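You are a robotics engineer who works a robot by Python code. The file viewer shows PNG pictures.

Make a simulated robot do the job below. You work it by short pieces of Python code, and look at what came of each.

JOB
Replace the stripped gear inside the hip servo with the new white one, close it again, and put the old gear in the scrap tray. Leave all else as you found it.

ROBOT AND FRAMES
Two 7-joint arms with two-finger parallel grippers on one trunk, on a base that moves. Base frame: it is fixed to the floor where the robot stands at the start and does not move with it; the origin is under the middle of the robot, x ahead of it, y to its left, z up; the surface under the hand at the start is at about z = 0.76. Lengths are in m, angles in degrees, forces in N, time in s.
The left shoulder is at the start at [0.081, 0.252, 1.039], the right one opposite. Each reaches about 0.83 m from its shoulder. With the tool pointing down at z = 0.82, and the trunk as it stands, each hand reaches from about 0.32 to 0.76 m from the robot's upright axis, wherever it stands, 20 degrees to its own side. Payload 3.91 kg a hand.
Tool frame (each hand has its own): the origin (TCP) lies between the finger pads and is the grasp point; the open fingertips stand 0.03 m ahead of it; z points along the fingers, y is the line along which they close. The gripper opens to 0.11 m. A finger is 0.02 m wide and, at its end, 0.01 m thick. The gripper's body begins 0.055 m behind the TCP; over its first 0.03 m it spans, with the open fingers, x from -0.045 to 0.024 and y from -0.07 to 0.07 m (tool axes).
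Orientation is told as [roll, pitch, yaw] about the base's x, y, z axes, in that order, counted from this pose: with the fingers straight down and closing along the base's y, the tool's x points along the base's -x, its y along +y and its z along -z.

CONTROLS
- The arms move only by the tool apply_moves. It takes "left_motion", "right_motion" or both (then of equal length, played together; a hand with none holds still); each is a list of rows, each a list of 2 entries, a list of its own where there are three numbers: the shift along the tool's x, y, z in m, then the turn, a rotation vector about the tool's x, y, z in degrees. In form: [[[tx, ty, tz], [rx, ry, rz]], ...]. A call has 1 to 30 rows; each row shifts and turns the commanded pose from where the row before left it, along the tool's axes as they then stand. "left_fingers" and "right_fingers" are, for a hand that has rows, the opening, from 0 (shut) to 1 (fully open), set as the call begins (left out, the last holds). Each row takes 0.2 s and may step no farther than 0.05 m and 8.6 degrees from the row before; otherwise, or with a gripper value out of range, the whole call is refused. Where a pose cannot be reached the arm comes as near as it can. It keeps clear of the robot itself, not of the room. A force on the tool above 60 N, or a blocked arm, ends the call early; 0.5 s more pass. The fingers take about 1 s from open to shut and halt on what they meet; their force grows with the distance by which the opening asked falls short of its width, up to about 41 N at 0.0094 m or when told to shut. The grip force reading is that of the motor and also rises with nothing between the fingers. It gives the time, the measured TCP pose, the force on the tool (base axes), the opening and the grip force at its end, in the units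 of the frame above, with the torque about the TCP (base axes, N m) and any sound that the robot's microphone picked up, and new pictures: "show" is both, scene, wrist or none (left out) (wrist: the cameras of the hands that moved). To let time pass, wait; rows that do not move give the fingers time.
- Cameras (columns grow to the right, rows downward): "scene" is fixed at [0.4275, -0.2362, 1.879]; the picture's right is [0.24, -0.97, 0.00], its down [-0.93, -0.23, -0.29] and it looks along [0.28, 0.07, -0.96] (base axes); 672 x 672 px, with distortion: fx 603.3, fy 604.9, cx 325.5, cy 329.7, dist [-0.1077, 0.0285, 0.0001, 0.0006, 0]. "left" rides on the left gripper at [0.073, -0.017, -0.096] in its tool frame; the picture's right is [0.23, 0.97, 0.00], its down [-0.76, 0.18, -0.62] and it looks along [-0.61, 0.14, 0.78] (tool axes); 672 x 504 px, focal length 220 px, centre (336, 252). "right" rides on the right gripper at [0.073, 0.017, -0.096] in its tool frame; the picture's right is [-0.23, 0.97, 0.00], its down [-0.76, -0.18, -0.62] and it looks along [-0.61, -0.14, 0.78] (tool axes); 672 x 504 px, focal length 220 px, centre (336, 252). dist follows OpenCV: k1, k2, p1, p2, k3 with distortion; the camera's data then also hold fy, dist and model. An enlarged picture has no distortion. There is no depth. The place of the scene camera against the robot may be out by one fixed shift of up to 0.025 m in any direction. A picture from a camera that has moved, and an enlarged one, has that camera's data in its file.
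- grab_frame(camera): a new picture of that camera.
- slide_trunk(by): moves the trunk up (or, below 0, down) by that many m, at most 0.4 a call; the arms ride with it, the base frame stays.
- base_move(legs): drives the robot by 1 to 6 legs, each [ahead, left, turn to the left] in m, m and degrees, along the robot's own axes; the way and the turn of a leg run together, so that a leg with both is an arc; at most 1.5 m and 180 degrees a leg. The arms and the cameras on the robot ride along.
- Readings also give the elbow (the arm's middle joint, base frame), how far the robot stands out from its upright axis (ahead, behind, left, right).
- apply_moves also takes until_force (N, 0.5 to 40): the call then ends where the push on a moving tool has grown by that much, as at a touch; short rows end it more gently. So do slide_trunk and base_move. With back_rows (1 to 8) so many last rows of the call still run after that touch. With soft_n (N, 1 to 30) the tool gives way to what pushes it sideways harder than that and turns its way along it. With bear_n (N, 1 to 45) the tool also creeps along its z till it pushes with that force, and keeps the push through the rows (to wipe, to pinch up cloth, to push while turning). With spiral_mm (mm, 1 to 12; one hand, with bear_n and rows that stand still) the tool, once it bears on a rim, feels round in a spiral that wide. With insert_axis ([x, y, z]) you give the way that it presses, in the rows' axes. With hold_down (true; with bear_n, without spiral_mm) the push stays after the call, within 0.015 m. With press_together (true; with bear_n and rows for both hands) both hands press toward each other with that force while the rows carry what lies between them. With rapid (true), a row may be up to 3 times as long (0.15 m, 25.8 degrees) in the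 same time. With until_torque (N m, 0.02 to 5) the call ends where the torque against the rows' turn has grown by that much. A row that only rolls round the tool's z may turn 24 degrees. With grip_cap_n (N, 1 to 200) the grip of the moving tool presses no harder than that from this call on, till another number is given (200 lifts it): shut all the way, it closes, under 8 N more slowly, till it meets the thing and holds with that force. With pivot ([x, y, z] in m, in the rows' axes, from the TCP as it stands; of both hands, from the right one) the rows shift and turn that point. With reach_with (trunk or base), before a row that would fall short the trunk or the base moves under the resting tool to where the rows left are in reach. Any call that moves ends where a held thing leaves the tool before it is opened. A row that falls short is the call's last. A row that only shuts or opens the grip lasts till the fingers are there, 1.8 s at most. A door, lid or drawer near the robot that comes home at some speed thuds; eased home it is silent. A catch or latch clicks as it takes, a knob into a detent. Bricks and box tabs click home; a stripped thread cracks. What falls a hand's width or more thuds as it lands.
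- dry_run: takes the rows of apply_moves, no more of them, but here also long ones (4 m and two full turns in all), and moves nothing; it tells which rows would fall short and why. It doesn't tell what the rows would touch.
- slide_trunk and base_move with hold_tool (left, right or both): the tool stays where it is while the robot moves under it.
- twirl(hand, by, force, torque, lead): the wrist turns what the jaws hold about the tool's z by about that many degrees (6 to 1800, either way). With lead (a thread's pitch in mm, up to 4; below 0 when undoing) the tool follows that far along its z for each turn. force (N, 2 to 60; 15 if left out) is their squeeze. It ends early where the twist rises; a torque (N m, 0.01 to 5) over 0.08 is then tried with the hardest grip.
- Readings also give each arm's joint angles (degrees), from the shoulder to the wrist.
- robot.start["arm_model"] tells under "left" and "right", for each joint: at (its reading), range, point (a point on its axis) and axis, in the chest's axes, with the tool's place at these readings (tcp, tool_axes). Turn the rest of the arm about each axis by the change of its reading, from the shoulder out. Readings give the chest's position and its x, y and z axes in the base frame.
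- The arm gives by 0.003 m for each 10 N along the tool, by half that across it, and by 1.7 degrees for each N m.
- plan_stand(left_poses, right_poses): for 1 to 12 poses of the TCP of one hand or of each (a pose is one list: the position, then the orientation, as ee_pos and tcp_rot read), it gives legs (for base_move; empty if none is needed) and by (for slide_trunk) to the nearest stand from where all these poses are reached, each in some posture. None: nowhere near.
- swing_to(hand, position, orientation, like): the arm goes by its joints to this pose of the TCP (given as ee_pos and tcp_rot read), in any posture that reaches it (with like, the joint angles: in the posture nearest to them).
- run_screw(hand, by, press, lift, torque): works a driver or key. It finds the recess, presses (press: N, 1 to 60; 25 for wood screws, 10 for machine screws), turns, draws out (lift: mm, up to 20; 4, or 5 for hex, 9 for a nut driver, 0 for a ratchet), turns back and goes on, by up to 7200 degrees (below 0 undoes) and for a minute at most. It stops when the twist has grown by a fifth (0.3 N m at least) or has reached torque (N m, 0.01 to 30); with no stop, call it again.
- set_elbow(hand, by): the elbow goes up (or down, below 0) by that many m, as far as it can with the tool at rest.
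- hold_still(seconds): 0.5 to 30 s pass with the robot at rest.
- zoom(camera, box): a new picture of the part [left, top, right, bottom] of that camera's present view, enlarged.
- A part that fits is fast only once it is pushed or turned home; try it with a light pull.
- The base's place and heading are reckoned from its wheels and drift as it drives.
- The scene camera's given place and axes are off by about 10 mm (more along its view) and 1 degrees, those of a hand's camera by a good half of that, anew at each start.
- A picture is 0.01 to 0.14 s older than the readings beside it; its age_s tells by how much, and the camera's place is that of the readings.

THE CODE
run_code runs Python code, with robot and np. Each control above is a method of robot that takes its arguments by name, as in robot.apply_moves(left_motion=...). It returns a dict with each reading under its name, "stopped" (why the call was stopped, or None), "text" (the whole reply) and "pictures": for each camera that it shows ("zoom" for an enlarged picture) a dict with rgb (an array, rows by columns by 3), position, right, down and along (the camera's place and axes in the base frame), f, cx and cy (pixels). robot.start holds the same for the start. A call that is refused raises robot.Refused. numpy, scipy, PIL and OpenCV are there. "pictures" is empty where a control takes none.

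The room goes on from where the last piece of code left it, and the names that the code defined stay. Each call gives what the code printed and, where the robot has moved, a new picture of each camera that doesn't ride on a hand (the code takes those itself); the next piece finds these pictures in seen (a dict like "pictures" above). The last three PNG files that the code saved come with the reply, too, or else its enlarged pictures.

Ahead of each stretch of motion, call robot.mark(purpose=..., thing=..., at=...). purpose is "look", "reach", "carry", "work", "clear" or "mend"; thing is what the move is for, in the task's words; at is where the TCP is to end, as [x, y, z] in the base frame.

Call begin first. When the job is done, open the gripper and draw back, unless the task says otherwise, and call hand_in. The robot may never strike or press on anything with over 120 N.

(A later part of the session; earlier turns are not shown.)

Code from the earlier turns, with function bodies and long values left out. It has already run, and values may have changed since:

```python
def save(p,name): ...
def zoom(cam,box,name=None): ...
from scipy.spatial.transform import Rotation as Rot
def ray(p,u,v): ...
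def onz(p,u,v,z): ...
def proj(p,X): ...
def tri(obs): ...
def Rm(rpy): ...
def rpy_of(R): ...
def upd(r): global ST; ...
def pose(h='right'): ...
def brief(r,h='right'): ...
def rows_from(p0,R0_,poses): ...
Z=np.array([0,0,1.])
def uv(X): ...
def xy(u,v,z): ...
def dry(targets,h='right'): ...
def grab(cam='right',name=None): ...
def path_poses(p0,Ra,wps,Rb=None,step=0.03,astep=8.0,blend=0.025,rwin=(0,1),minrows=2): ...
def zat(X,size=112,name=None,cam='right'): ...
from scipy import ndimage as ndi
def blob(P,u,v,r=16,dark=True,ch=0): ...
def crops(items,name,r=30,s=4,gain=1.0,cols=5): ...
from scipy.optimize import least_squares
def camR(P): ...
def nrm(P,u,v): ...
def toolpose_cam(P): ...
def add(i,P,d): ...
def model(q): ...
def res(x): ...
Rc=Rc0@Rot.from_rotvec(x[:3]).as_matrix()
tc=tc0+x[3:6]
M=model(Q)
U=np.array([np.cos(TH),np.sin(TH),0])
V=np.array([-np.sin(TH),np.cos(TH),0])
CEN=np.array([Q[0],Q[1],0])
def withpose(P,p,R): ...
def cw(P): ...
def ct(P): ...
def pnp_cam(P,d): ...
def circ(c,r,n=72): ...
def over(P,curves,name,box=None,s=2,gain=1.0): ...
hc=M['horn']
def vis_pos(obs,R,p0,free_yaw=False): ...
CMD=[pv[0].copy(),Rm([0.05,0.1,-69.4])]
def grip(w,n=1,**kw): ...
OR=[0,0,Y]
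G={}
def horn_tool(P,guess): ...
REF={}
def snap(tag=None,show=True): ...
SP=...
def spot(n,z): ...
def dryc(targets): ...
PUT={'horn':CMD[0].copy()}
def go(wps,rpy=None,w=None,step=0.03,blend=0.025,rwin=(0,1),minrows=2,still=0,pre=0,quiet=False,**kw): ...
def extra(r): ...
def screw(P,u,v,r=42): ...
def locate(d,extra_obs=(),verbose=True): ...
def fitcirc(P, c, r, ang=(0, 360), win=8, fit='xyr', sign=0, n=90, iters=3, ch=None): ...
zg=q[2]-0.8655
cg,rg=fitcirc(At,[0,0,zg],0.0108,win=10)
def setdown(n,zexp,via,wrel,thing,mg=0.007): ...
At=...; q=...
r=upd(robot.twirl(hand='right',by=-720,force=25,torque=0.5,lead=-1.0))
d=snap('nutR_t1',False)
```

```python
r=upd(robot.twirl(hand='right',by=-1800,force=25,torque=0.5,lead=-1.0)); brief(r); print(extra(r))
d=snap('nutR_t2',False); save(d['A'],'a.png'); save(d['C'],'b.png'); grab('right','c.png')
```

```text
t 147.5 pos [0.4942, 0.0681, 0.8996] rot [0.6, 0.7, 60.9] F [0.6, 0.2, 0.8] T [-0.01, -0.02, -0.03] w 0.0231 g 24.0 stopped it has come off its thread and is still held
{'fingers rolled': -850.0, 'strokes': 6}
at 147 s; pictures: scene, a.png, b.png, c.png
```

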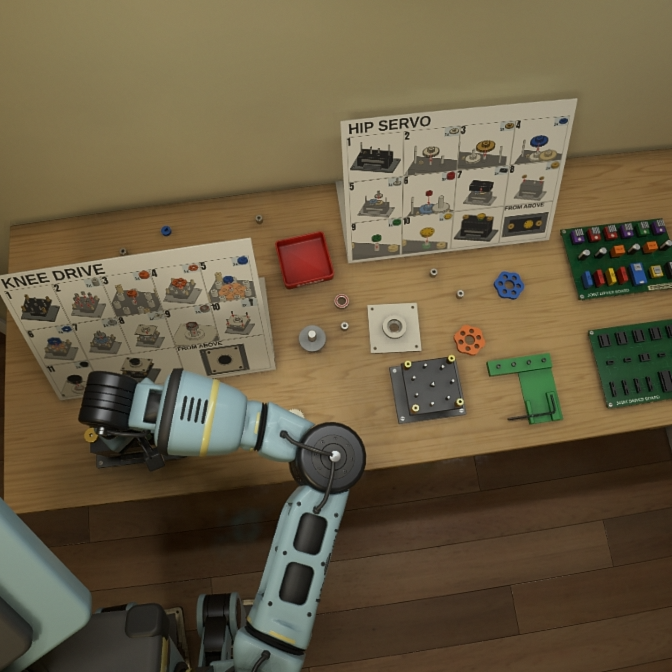

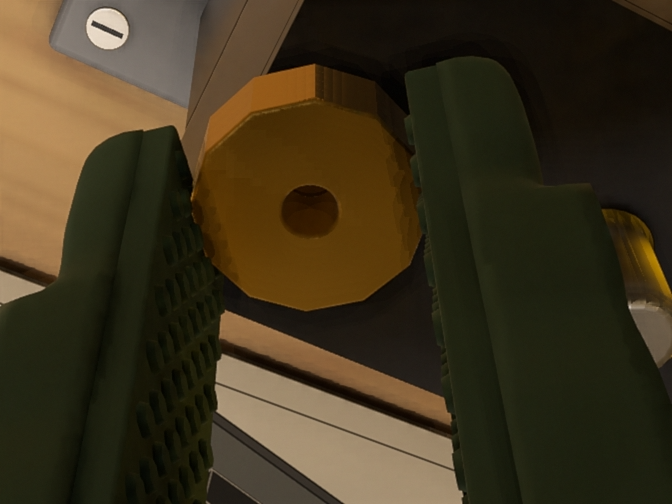

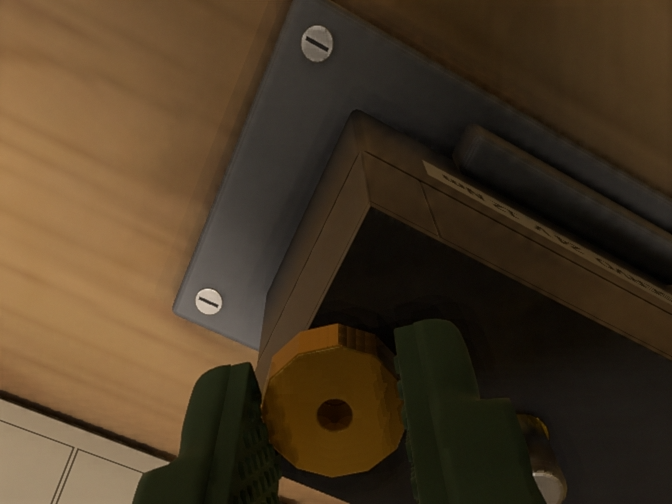

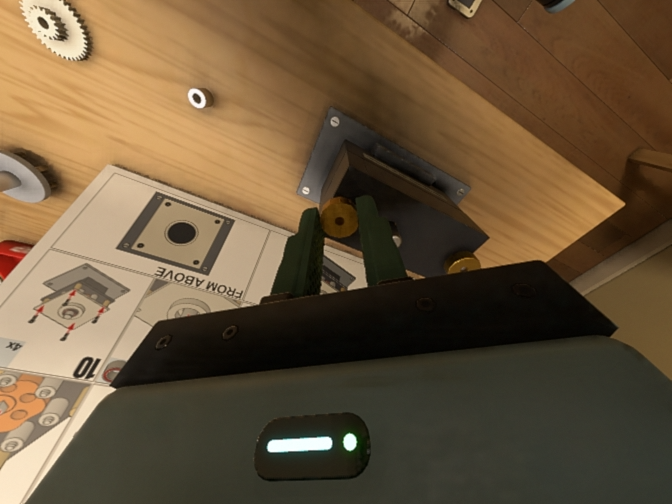

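```python
At=ct(d['A']); cn,rn=fitcirc(At,[0,0,0.0225],0.0119,win=10,fit='xyz')
X=onz(At,317,100,cn[2]); o,dd=ray(At,316,64); t=np.linalg.lstsq(dd[:2,None],(X-o)[:2],rcond=None)[0][0]; print('top vertex',X,'bottom',o+t*dd)
p,R=pose(); pc,Rcam=toolpose_cam(d['A']); print(p,pc,rpy_of(Rcam))
print(vis_pos([(d['C'],M['sNR'],*screw(d['C'],316,43,28)),(d['C'],M['sFR'],*screw(d['C'],208,301,24)),(d['C'],M['lNR'],371,205)],Rcam,p,True))
CMD[0]=p.copy(); CMD[1]=R.copy()
robot.mark(purpose='carry',thing='right thumb nut of the hip servo',at=list(spot('nutR',0.793)))
go([CMD[0]+0.02*Z,xy(0.47,-0.19,0.925),spot('nutR',0.885),spot('nutR',0.803)],OR,step=0.04,blend=[0.008,0.04,0.05],rwin=(0.07,0.85))
d=snap(None,False); save(d['A'],'a.png'); print(rpy_of(toolpose_cam(d['A'])[1]))
```

```text
circle mm [ 2.38  0.51 19.04] r 11.9 med res mm 0.076
top vertex [0.0139 0.0039 0.019 ] bottom [0.0139 0.0039 0.0272]
[0.4942 0.0681 0.8996] [0.4939 0.0677 0.9006] [ 0.6271  0.7918 60.7368]
(array([0.4936, 0.0677, 0.901 ]), np.float64(-0.14795294072923595), np.float64(0.5441803508612246))
t 153.8 pos [0.5072, -0.1535, 0.8037] rot [-0.3, 0.0, -69.0] F [0.3, -0.2, -0.1] T [-0.01, 0.01, -0.01] w 0.0231 g 23.9 stopped None
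   read-cmd mm [-1.1  0.4  0.7] {}
[ -0.2644   0.042  -68.9699]
at 154 s; pictures: scene, a.png
```

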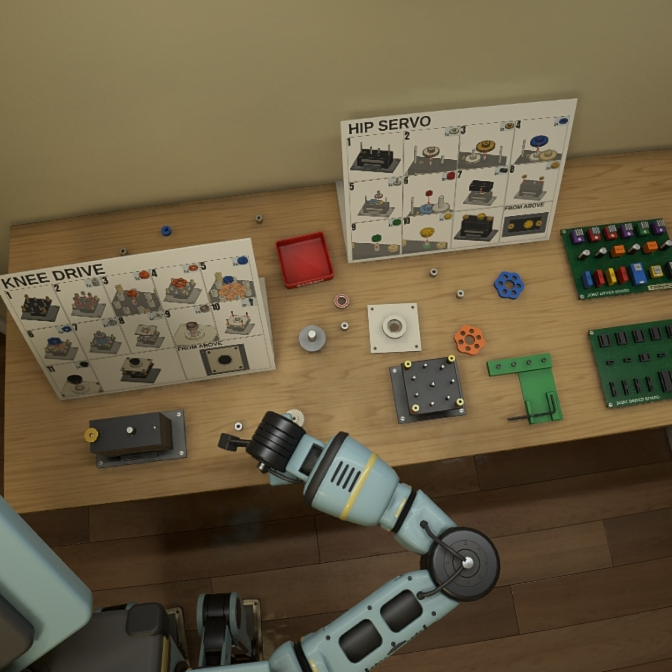

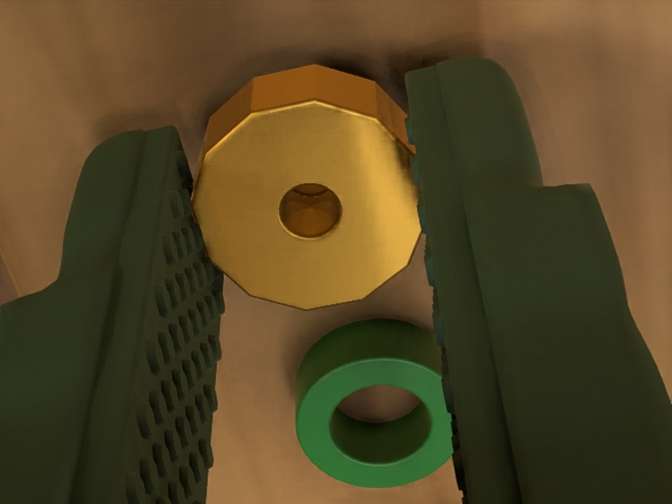

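```python
n='nutR'
r=go([spot(n,0.787)],step=0.004,until_force=3)
if r['stopped']:
    PUT[n]=CMD[0].copy(); REF[n+'_down']=snap(None,False)
    robot.mark(purpose='clear',thing='right thumb nut of the hip servo',at=list(spot(n,0.83)))
    grip(0.037); REF[n+'_rel']=snap(None,False); save(REF[n+'_rel']['A'],'c.png')
    G['nutL']=np.array([*M['nL'][:2],0.8905])-0.0003*U
    robot.mark(purpose='reach',thing='left thumb nut of the hip servo',at=list(G['nutL']))
    go([spot(n,0.89),xy(0.47,-0.18,0.93),G['nutL']+0.04*Z,G['nutL']],step=0.04,blend=[0.05,0.04,0.02],still=1)
    d=snap('nutL_pre',False); q=locate(d); save(d['A'],'a.png'); save(d['C'],'b.png')
    At=ct(d['A']); cn,rn=fitcirc(At,[0,0,CMD[0][2]-0.869],0.012,win=12)
```

```text
t 155.3 pos [0.5092, -0.1539, 0.7959] rot [-0.2, 0.0, -69.0] F [-0.2, 0.1, 0.3] T [0.0, 0.01, 0.01] w 0.0231 g 23.7 stopped stopped in row 5 (right hand): the force on the tool changed by as much as was asked; the commanded pose now lies on the row's line, as far along as the tool got
   read-cmd mm [ 0.9 -0.   0. ] {}
t 155.8 pos [0.5092, -0.1539, 0.7959] rot [-0.2, 0.0, -69.0] F [-0.4, -0.3, 0.4] T [0.0, 0.01, 0.01] w 0.0367 g 0.1 stopped None
   read-cmd mm [ 0.9 -0.   0. ] {'right_mean force': [0.27, -0.14, 0.02]}
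t 159.4 pos [0.4536, 0.1705, 0.891] rot [-0.2, 0.0, -69.0] F [-0.5, -0.4, -0.7] T [0.02, 0.01, 0.0] w 0.0367 g 0.1 stopped None
   read-cmd mm [-0.1  0.2  0.5] {}
vis [0.4537 0.1703 0.8905] vis-cmd uvz mm [0. 0. 0.] yaw 0.0 res 0.0 []
circle mm [-0.55  0.44 21.5 ] r 12.1 med res mm 0.098
at 159 s; pictures: scene, c.png, a.png, b.png
```

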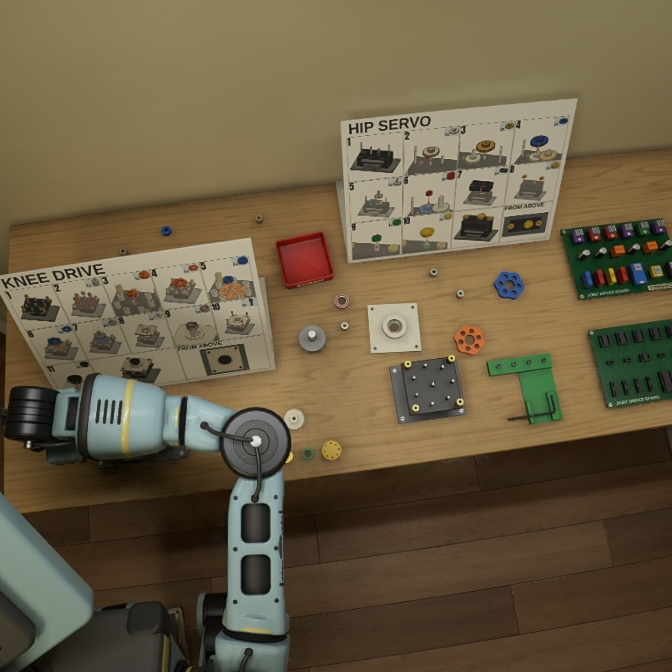

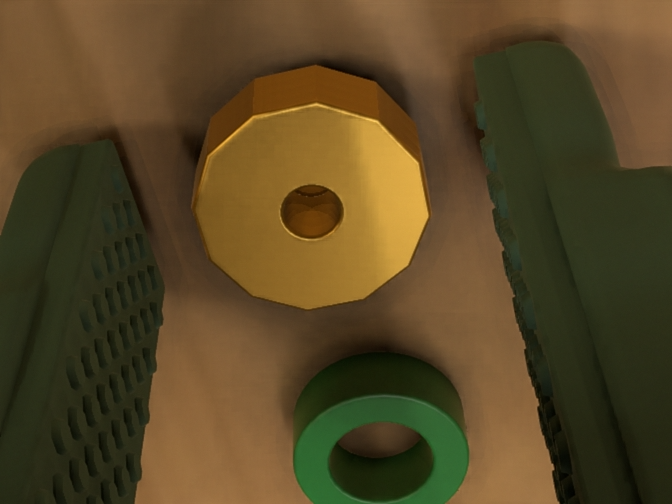

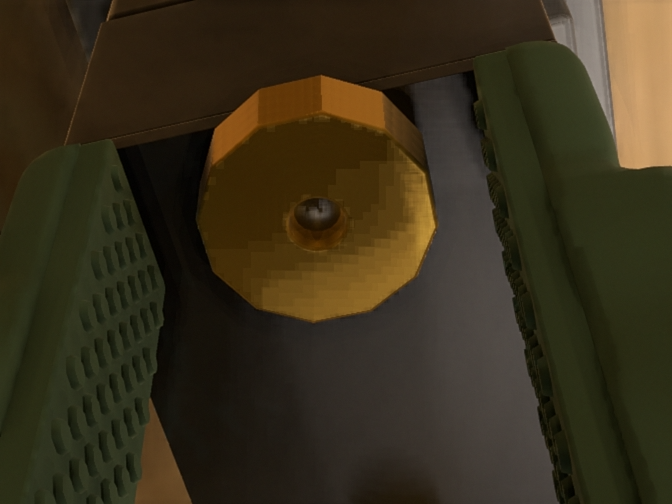

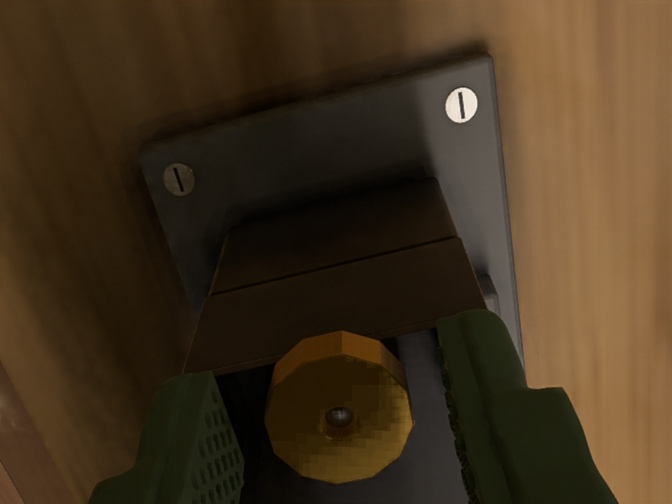

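```python
C=d['C']; ob=[(C,M['sNL'],*screw(C,179,179,26)),(C,M['sFL'],*screw(C,461,104,28))]
q,_,e=vis_pos(ob,Rm([-0.2,0,-69.0]),CMD[0]); print(q,e,CMD[0])
Cw=withpose(C,q,Rm([-0.2,0,-69.0]))
def onvert(P,u,v,X):
    o,dd=ray(P,u,v); t=np.linalg.lstsq(dd[:2,None],(np.array(X)-o)[:2],rcond=None)[0][0]; Y_=o+t*dd; return Y_,np.linalg.norm((Y_-X)[:2])
print(onvert(Cw,211,294,M['lNL']),onvert(Cw,460,237,M['lFL']),onvert(Cw,187,372,M['lNL']))
robot.mark(purpose='work',thing='left thumb nut of the hip servo',at=list(CMD[0]+0.008*Z))
r=upd(robot.twirl(hand='right',by=-1800,force=25,torque=0.5,lead=-1.0)); brief(r); print(extra(r))
d=snap('nutL_t1',False); save(d['A'],'a.png'); save(d['C'],'b.png'); grab('right','c.png')
```

```text
[0.4532 0.1713 0.8907] 0.12666934890434534 [0.4537 0.1703 0.8905]
(array([0.4264, 0.1667, 0.8127]), np.float64(0.00092606271003805)) (array([0.4776, 0.1868, 0.8153]), np.float64(1.3209073002387572e-05)) (array([0.4262, 0.1667, 0.85  ]), np.float64(0.000708727197136487))
t 230.6 pos [0.454, 0.17, 0.8922] rot [-0.5, -0.1, 70.2] F [-0.5, 0.0, 0.6] T [0.0, -0.02, 0.02] w 0.0367 g 0.1 stopped None
{'right_mean force': [-0.14, -0.22, -0.24], 'fingers rolled': -1040.0, 'strokes': 7}
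at 231 s; pictures: scene, a.png, b.png, c.png
```

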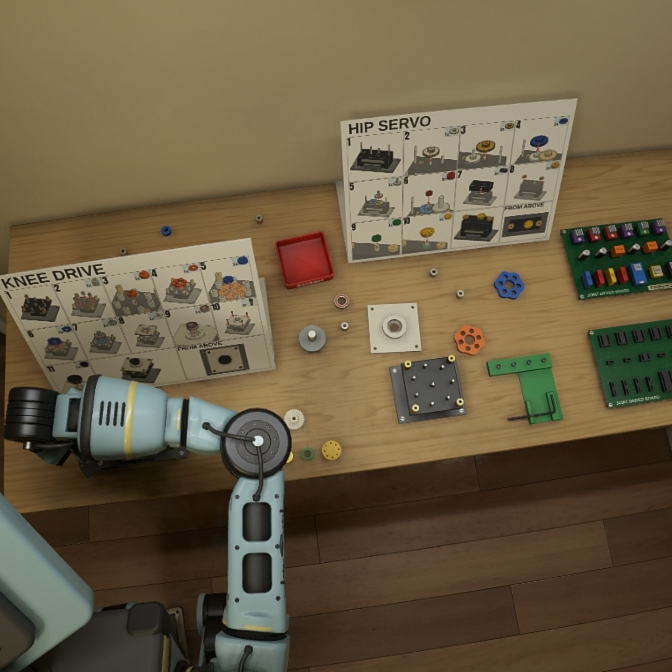

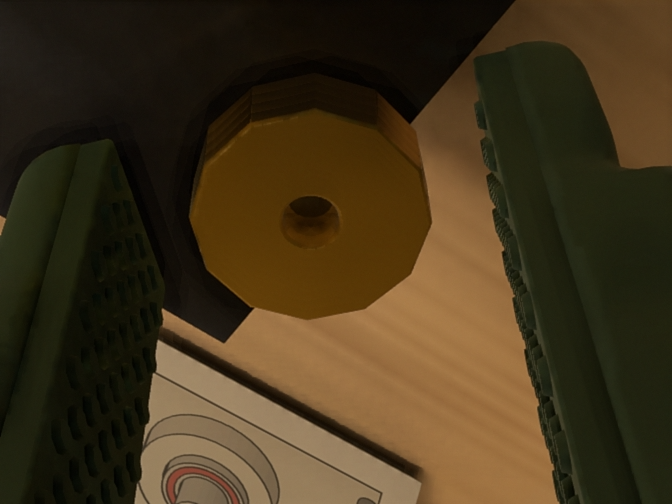

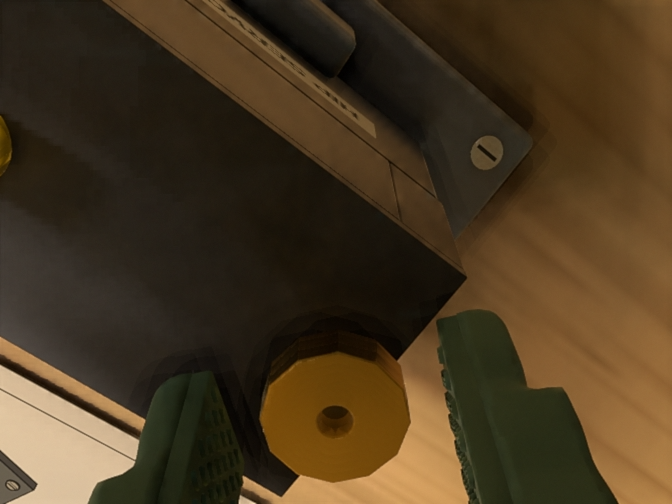

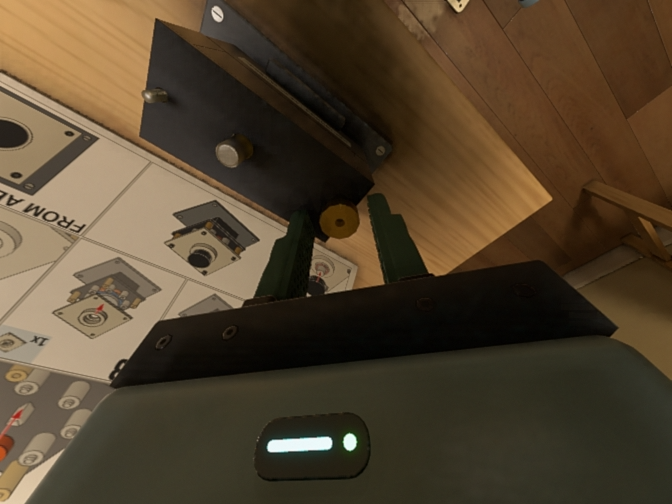

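```python
W1=zoom('right',[120,50,280,170],'c.png'); W1b=zoom('right',[130,0,290,120]); W1pose=pose()
r=upd(robot.twirl(hand='right',by=-1000,force=25,torque=0.5,lead=-1.0)); brief(r); print(extra(r))
d=snap('nutL_t2',False); save(d['A'],'a.png'); save(d['C'],'b.png')
```

```text
t 271.4 pos [0.4542, 0.17, 0.897] rot [-0.1, -0.1, 70.5] F [0.5, -0.1, -0.6] T [-0.02, -0.01, 0.02] w 0.023 g 23.2 stopped it has come off its thread and is still held
{'fingers rolled': -540.0, 'strokes': 4}
at 271 s; pictures: scene, c.png, a.png, b.png
```

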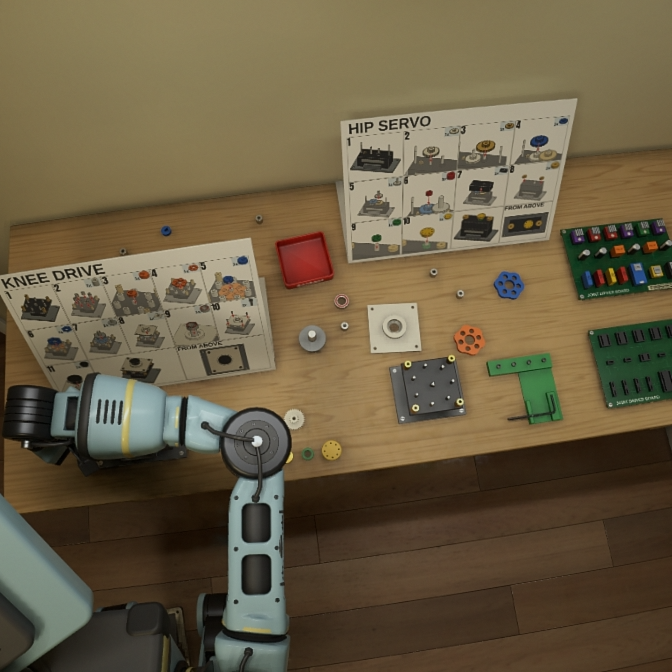

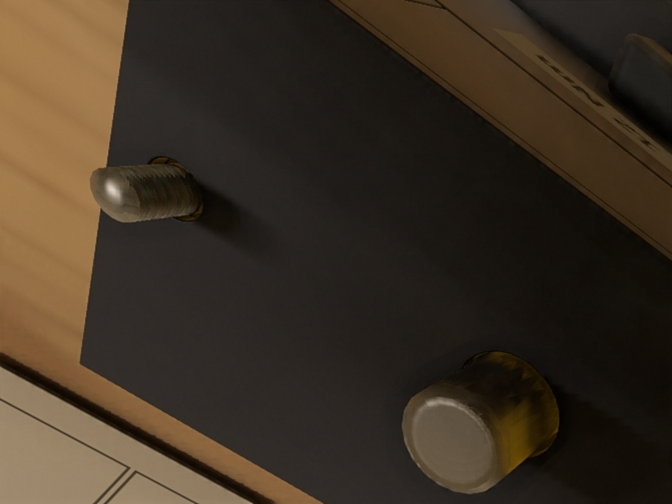

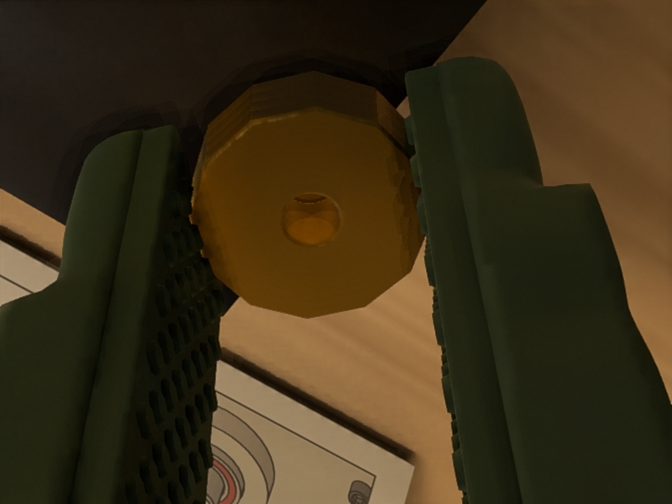

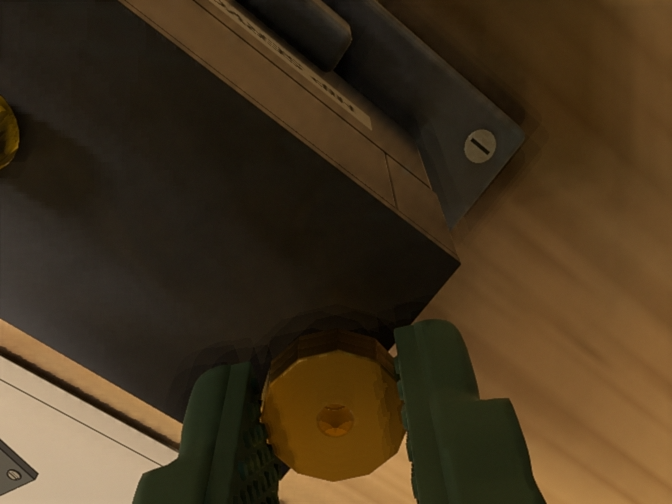

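```python
SP['nutL']=(0.50,0.085); SP['red']=(0.43,0.085)
p,R=pose(); pc,Rcam=toolpose_cam(d['A']); CMD[0]=p.copy(); CMD[1]=R.copy()
n='nutL'; th='left thumb nut of the hip servo'
robot.mark(purpose='carry',thing=th,at=list(spot(n,0.795)))
go([CMD[0]+0.02*Z,spot(n,0.917),spot(n,0.803)],OR,step=0.04,blend=[0.008,0.04],rwin=(0.0,0.85))
r=go([spot(n,0.787)],step=0.004,until_force=3)
if r['stopped']:
    PUT[n]=CMD[0].copy(); REF[n+'_down']=snap(None,False)
    robot.mark(purpose='clear',thing=th,at=list(spot(n,0.83)))
    grip(0.037); REF[n+'_rel']=snap(None,False); save(REF[n+'_rel']['A'],'c.png')
    G['lid']=CEN+0.865*Z
    robot.mark(purpose='reach',thing='lid of the hip servo',at=list(G['lid']))
    go([spot(n,0.925),G['lid']+0.06*Z,G['lid']+0.025*Z],w=0.074,step=0.04,blend=[0.04,0.02],still=1)
    d=snap('lid_pre',False); q=locate(d); save(d['B'],'a.png'); save(d['C'],'b.png')
```

```text
t 277.5 pos [0.438, 0.2582, 0.8042] rot [0.1, 0.0, -68.9] F [-1.4, -1.0, -0.5] T [-0.03, 0.02, -0.01] w 0.023 g 23.7 stopped None
   read-cmd mm [1.2 0.5 1.2] {}
t 279.1 pos [0.4375, 0.2595, 0.7957] rot [0.2, 0.1, -68.9] F [0.1, 0.0, 0.0] T [-0.03, -0.02, 0.02] w 0.023 g 24.3 stopped stopped in row 5 (right hand): the force on the tool changed by as much as was asked; the commanded pose now lies on the row's line, as far along as the tool got
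   read-cmd mm [0.7 1.8 0. ] {}
t 279.6 pos [0.4375, 0.2595, 0.7957] rot [0.2, -0.1, -69.4] F [-0.8, 0.8, 0.2] T [0.0, 0.0, 0.0] w 0.0371 g 0.0 stopped None
   read-cmd mm [0.7 1.8 0. ] {'right_mean force': [0.0, 0.06, 0.58]}
t 282.2 pos [0.4748, 0.1193, 0.888] rot [0.2, -0.1, -69.4] F [-1.2, 0.6, -0.6] T [0.0, 0.0, -0.01] w 0.0742 g 0.2 stopped None
   read-cmd mm [ 1.2  0.2 -2. ] {}
vis [0.4734 0.1198 0.8885] vis-cmd uvz mm [ 0.09  0.68 -1.47] yaw -0.0 res 0.25 [(155.5, 372.2), (532.5, 248.2)]
at 282 s; pictures: scene, c.png, a.png, b.png
```

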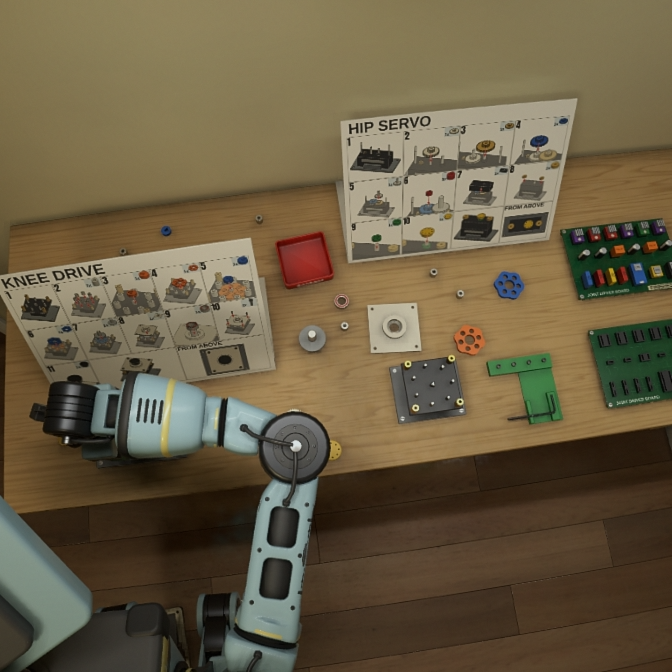

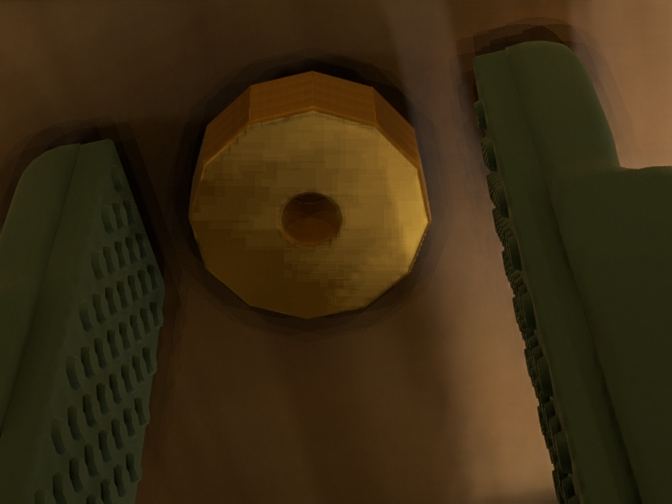

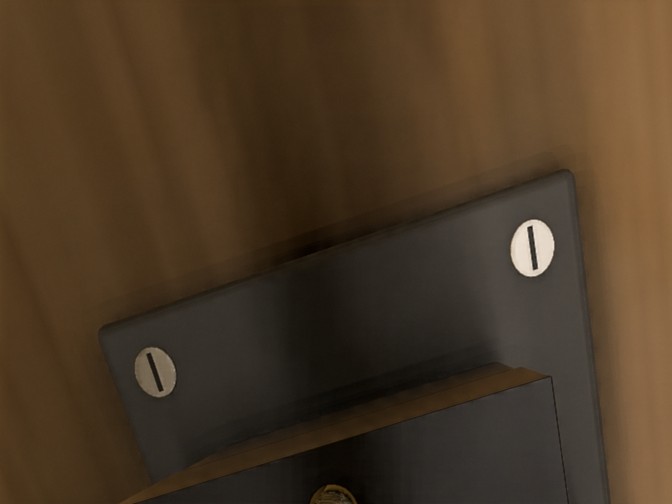

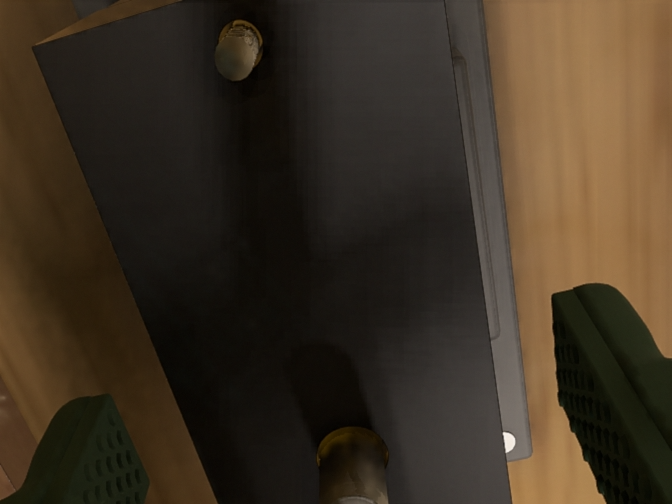

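```python
def edgepts(P,X0,X1,n=20,win=8):
    im=ndi.gaussian_filter(P['rgb'].astype(float),(1,1,0)); X0=np.array(X0);X1=np.array(X1)
    q=proj(P,X0+np.linspace(0,1,n)[:,None]*(X1-X0)); t=q[-1]-q[0]; t/=np.linalg.norm(t); nn=np.array([-t[1],t[0]]); out=[]
    for a in q:
        if not(win<a[0]<672-win and win<a[1]<504-win): continue
        ts=np.arange(-win,win+.01,.25); pts=a+ts[:,None]*nn
        pr=np.stack([ndi.map_coordinates(im[...,k],[pts[:,1]-.5,pts[:,0]-.5],order=1) for k in range(3)],-1)
        out.append(pts[np.linalg.norm(np.gradient(pr,axis=0),axis=1).argmax()])
    return np.array(out)
def fullpose(pts,lines,p0,R0_,sig=0.004):
    def f(y):
        R=Rot.from_rotvec(y[3:]).as_matrix()@R0_; p=p0+y[:3]; e=[]
        def pr(P,X): c=Rc.T@(R.T@(np.array(X)-p)-tc); return c[:2]/c[2]
        for P,X,u,v in pts: e+=list((pr(P,X)-nrm(P,u,v))*P['f']/0.6)
        for P,X0,X1,E in lines:
            a,b=pr(P,X0),pr(P,X1); t=(b-a)/np.linalg.norm(b-a)
            e+=[((nrm(P,*q)-a)@[-t[1],t[0]])*P['f']/1.5 for q in E]
        return np.array(e+list(y[3:]/sig))
    s=least_squares(f,np.zeros(6),x_scale=1e-3,loss='soft_l1'); R=Rot.from_rotvec(s.x[3:]).as_matrix()@R0_
    print('pose',p0+s.x[:3],'d uvz mm',(uv(s.x[:3])*1e3).round(2),'rpy',rpy_of(R).round(2),'res',np.median(np.abs(s.fun)).round(2),np.abs(s.fun).max().round(1)); return p0+s.x[:3],R
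Cw=withpose(d['C'],q,Rm([0.05,0.05,-69.4])); B=d['B']
pts=[(B,M['sNL'],155.5,372.2),(B,M['sFL'],532.5,248.2),(B,M['lFL'],552,376.5),(d['C'],M['lNL'],33,47)]
lines=[(d['C'],M['lNL'],M['lNR'],edgepts(Cw,M['lNL'],M['lNR'],30,6)),(d['C'],M['lFL'],M['lFR'],edgepts(Cw,M['lFL'],M['lFR'],30,4))]
pv,Rv=fullpose(pts,lines,CMD[0],CMD[1])
```

```text
pose [0.4733 0.1199 0.8886] d uvz mm [ 0.04  0.81 -1.4 ] rpy [  0.05  -0.01 -69.44] res 0.16 2.6
at 282 s; pictures: none, as the robot has not moved
```

```python
CMD[0]=pv.copy(); CMD[1]=Rm([0,0,-69.44])
G['lid']=CEN+0.863*Z
go([G['lid']],OR,step=0.012)
grip(0.0,grip_cap_n=200)
d=snap('lid_on',False); d['D']=zoom('right',[220,90,420,240]); d['F']=grab(); q=locate(d)
robot.mark(purpose='carry',thing='lid of the hip servo',at=list(spot('lid',0.81)))
r=go([G['lid']+0.015*Z],step=0.004,until_force=15)
d=snap('lid_up1',False); save(d['C'],'a.png'); grab('right','b.png'); grab('left','c.png')
```

```text
t 283.2 pos [0.4733, 0.1204, 0.8618] rot [0.0, 0.0, -68.9] F [0.1, -0.1, 0.0] T [-0.01, -0.01, -0.02] w 0.0742 g 0.0 stopped None
   read-cmd mm [-0.3  1.3 -1.2] {}
t 284.3 pos [0.4732, 0.1204, 0.8619] rot [-0.1, 0.0, -68.9] F [-0.1, 0.5, 0.4] T [-0.07, 0.01, -0.05] w 0.0553 g 40.9 stopped None
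   read-cmd mm [-0.4  1.3 -1.1] {'right_mean force': [0.09, 0.19, -0.11]}
vis [0.4726 0.1185 0.8629] vis-cmd uvz mm [-1.13 -0.23 -0.09] yaw 0.0 res 2.11 [(123.3, 365.3), (554.6, 227.4)]
t 285.8 pos [0.4749, 0.1182, 0.8787] rot [0.0, 0.0, -68.9] F [-0.1, 0.9, -1.2] T [-0.01, 0.02, 0.01] w 0.0553 g 41.0 stopped None
   read-cmd mm [ 1.3 -0.9  0.7] {}
at 286 s; pictures: scene, a.png, b.png, c.png
```

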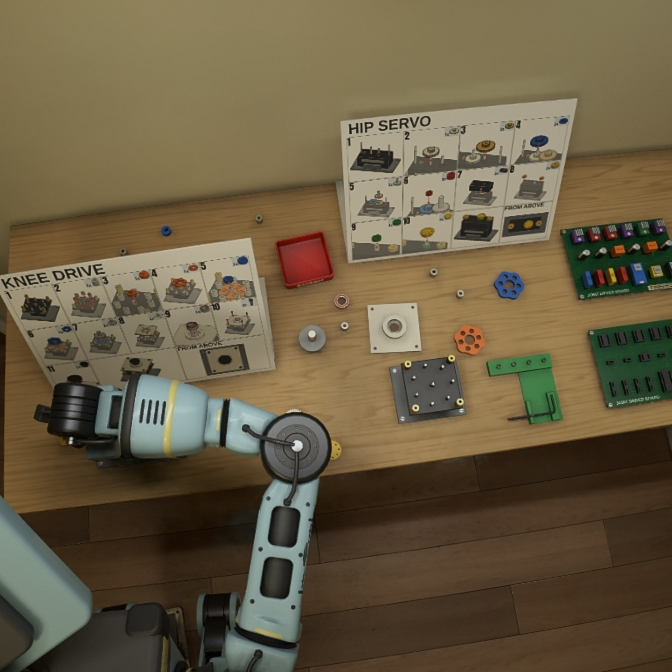

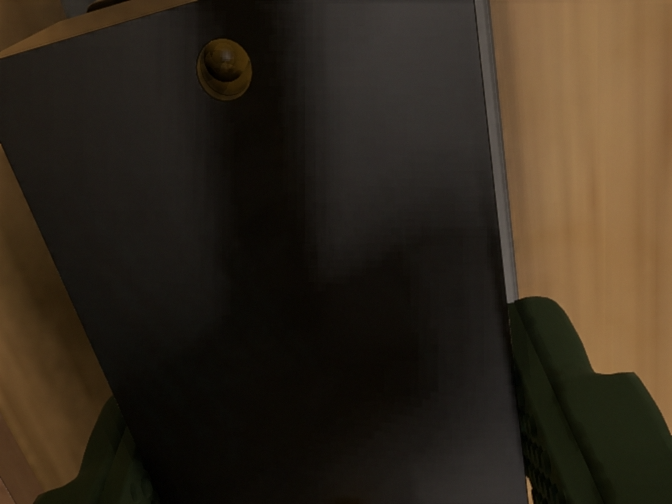

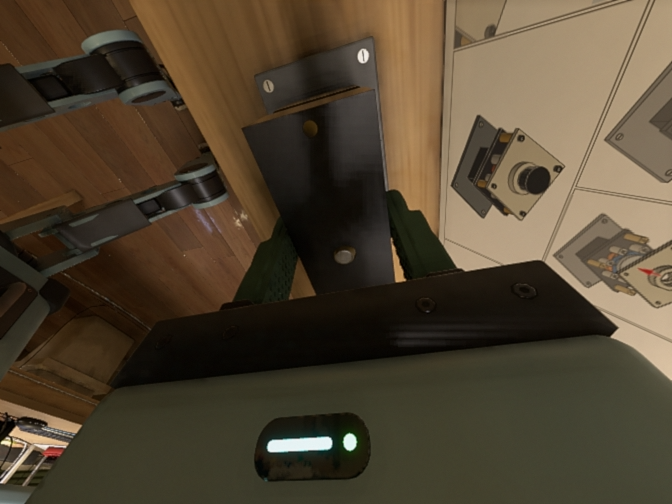

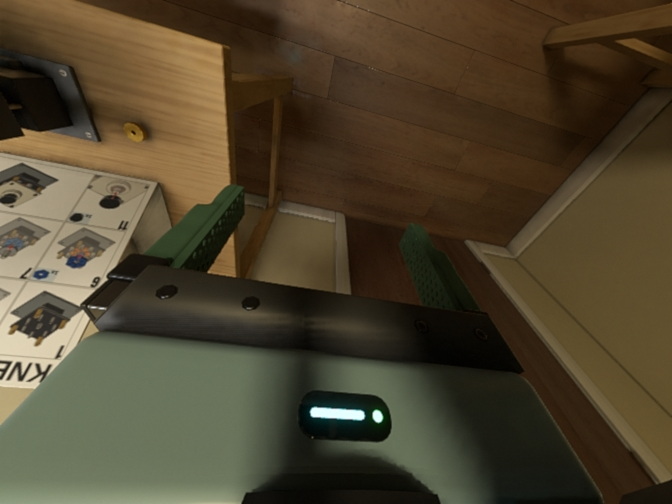

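```python
def locate(d,extra_obs=(),verbose=True):
    p,R=d['cmd']; R=Rm([0.05,0.0,rpy_of(R)[2]]); ob=[]
    for k in('sNL','sFL'):
        for B in (d['B'],d['C']):
            u,v=proj(withpose(B,p,R),M[k])[0]
            if 30<u<640 and 35<v<470: ob.append((B,M[k],*screw(B,u,v))); break
    ob+=list(extra_obs)
    if len(ob)<2: print('no screws in view'); return p
    q,yw,e=vis_pos(ob,R,p,True)
    if verbose: print('vis',q,'vis-cmd uvz mm',(uv(q-p)*1e3).round(2),'yaw',round(yw,2),'res',round(e,2),[(round(float(o[2]),1),round(float(o[3]),1)) for o in ob])
    return q
locate(REF['lid_pre']); locate(REF['lid_on']); locate(REF['lid_up1'])
r=go([G['lid']+0.074*Z],step=0.012,still=1)
d=snap('lid_up',False); d['D']=zoom('right',[220,90,420,240],'a.png'); grab('right','b.png'); locate(d); zoom('left',[0,30,160,150],'c.png')
```

```text
vis [0.4733 0.1199 0.8886] vis-cmd uvz mm [ 0.02  0.78 -1.38] yaw -0.36 res 0.12 [(155.5, 372.2), (532.5, 248.2)]
vis [0.4731 0.1187 0.8628] vis-cmd uvz mm [-0.61 -0.17 -0.15] yaw 0.12 res 0.04 [(123.3, 365.3), (554.6, 227.4)]
vis [0.4741 0.1187 0.8789] vis-cmd uvz mm [ 0.32 -0.54  0.86] yaw 0.13 res 0.05 [(140.9, 362.2), (538.6, 235.2)]
t 287.7 pos [0.4753, 0.1197, 0.9376] rot [-0.1, 0.0, -68.9] F [-0.4, -0.1, -0.7] T [0.0, 0.01, 0.05] w 0.0553 g 40.7 stopped None
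   read-cmd mm [1.7 0.6 0.6] {}
vis [0.4739 0.1189 0.9378] vis-cmd uvz mm [ 0.23 -0.28  0.83] yaw 0.11 res 0.04 [(204.5, 358.4), (513.7, 260.4)]
at 288 s; pictures: scene, a.png, b.png, c.png
```

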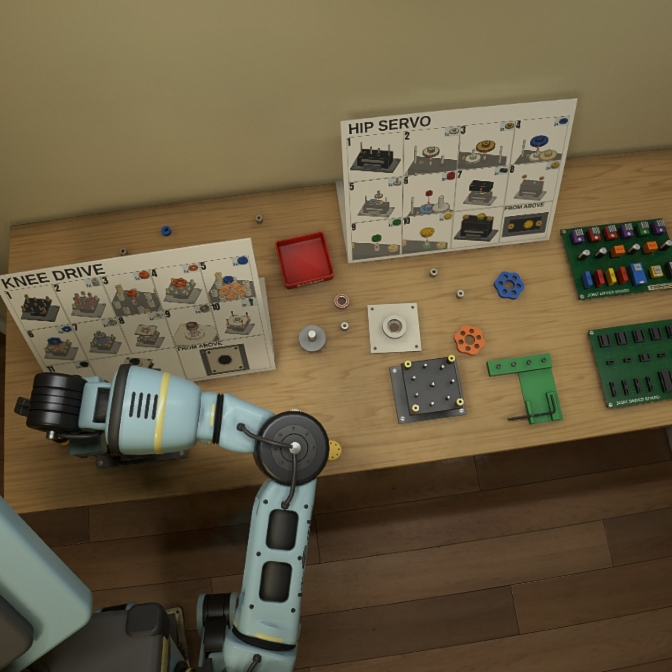

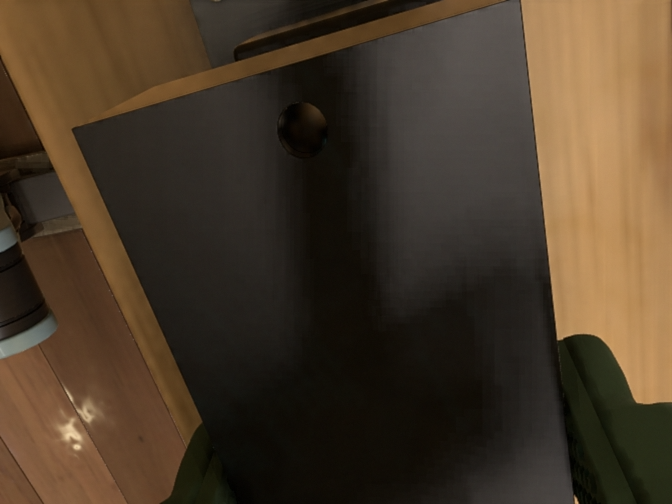

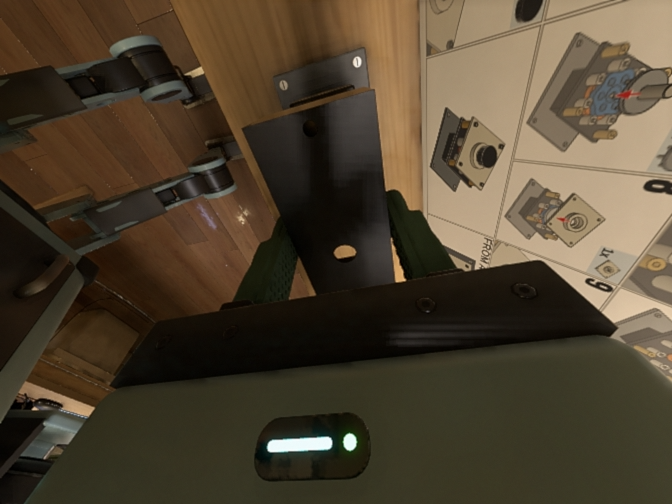

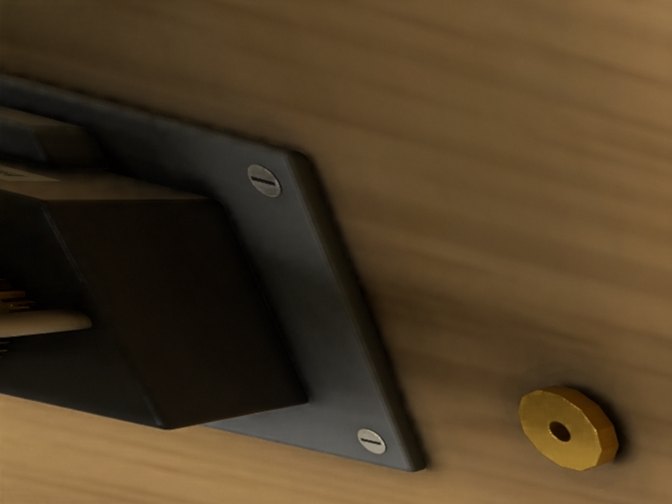

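```python
n='lid'; th='lid of the hip servo'
robot.mark(purpose='carry',thing=th,at=list(spot(n,0.809)))
go([xy(0.49,-0.20,0.942),spot(n,0.915),spot(n,0.819)],OR,step=0.04,blend=0.05)
zoom('scene',[80,390,200,480],'a.png'); grab('right','b.png')
```

```text
t 291.5 pos [0.6446, -0.2247, 0.817] rot [0.0, 0.0, -68.9] F [-0.2, 0.3, -1.1] T [-0.01, 0.0, 0.0] w 0.0553 g 40.8 stopped None
   read-cmd mm [ 1.9  0.9 -2. ] {}
at 292 s; pictures: scene, a.png, b.png
```

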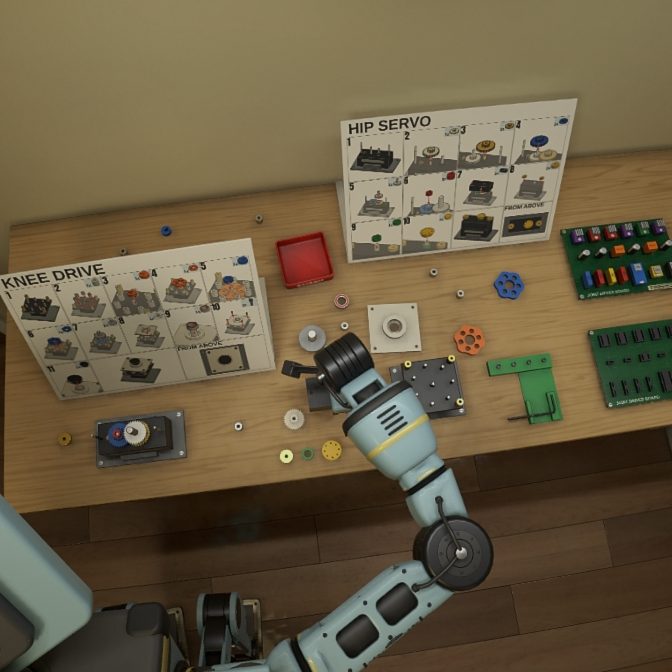

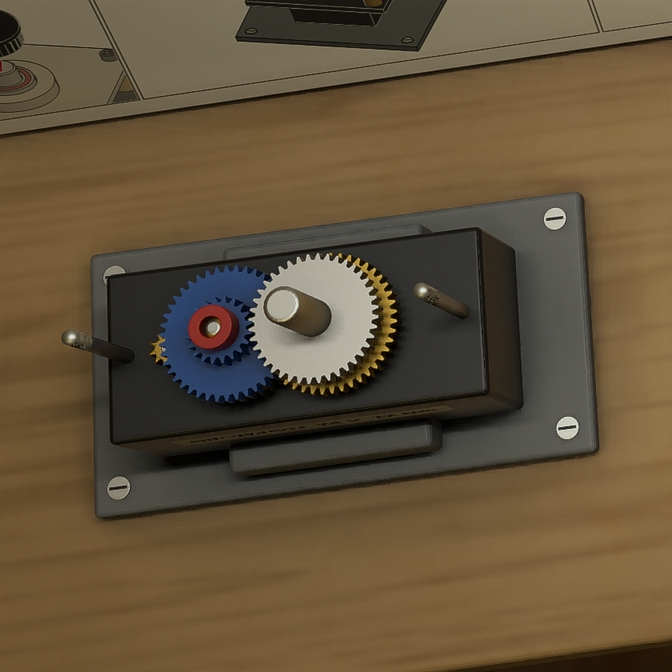

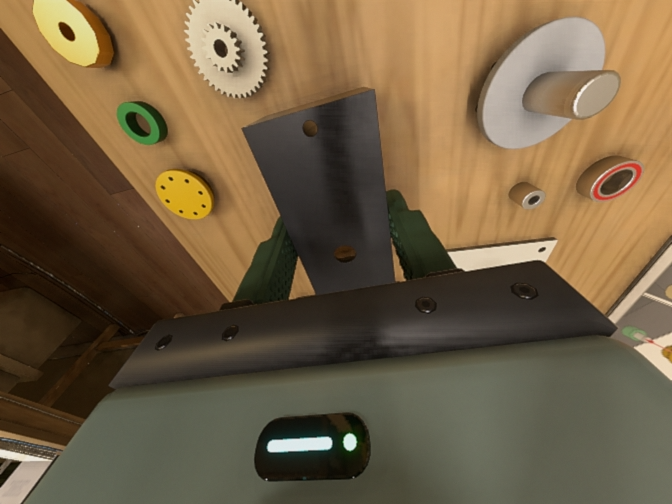

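```python
SO=zoom('scene',[80,390,200,480])
r=go([spot(n,0.801)],step=0.004,until_force=4)
if r['stopped']:
    PUT[n]=CMD[0].copy(); d=snap('lid_down',False); d['D']=zoom('right',[220,90,420,240])
    robot.mark(purpose='clear',thing=th,at=list(spot(n,0.87)))
    grip(0.070); d=snap('lid_rel',False); d['D']=zoom('right',[220,90,420,240],'c.png')
    PB=np.array([hc[0],hc[1],0]); PA=PB+0.029*V
    robot.mark(purpose='reach',thing='red spacer of the hip servo',at=list(PA+0.875*Z))
    go([spot(n,0.90),xy(0.49,-0.20,0.93),PA+0.93*Z,PA+0.905*Z],step=0.04,blend=[0.045,0.05,0.02],still=1)
    d=snap('in1',False); locate(d); d['E']=zoom('right',[270,140,410,245],'a.png'); save(d['C'],'b.png')
```

```text
t 293.3 pos [0.6453, -0.2246, 0.8063] rot [0.0, 0.0, -68.9] F [-0.2, -0.3, 0.8] T [0.02, 0.02, -0.02] w 0.0553 g 40.7 stopped stopped in row 7 (right hand): the force on the tool changed by as much as was asked; the commanded pose now lies on the row's line, as far along as the tool got
   read-cmd mm [2.6 1.  0. ] {}
t 293.9 pos [0.6453, -0.2246, 0.8062] rot [-0.1, 0.0, -68.9] F [-0.1, 0.9, 0.4] T [0.01, 0.01, 0.03] w 0.0707 g 0.1 stopped None
   read-cmd mm [ 2.6  1.  -0.1] {'right_mean force': [-0.31, 0.2, 0.38]}
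t 297.9 pos [0.4695, 0.1312, 0.9072] rot [-0.1, 0.0, -68.9] F [0.5, 0.6, 1.2] T [-0.01, 0.01, 0.02] w 0.0707 g 0.1 stopped None
   read-cmd mm [ 1.2 -1.8  2.2] {}
vis [0.4684 0.1313 0.9075] vis-cmd uvz mm [-0.51 -1.64  2.48] yaw 0.13 res 0.05 [(204.7, 437.1), (540.4, 335.4)]
at 298 s; pictures: scene, c.png, a.png, b.png
```

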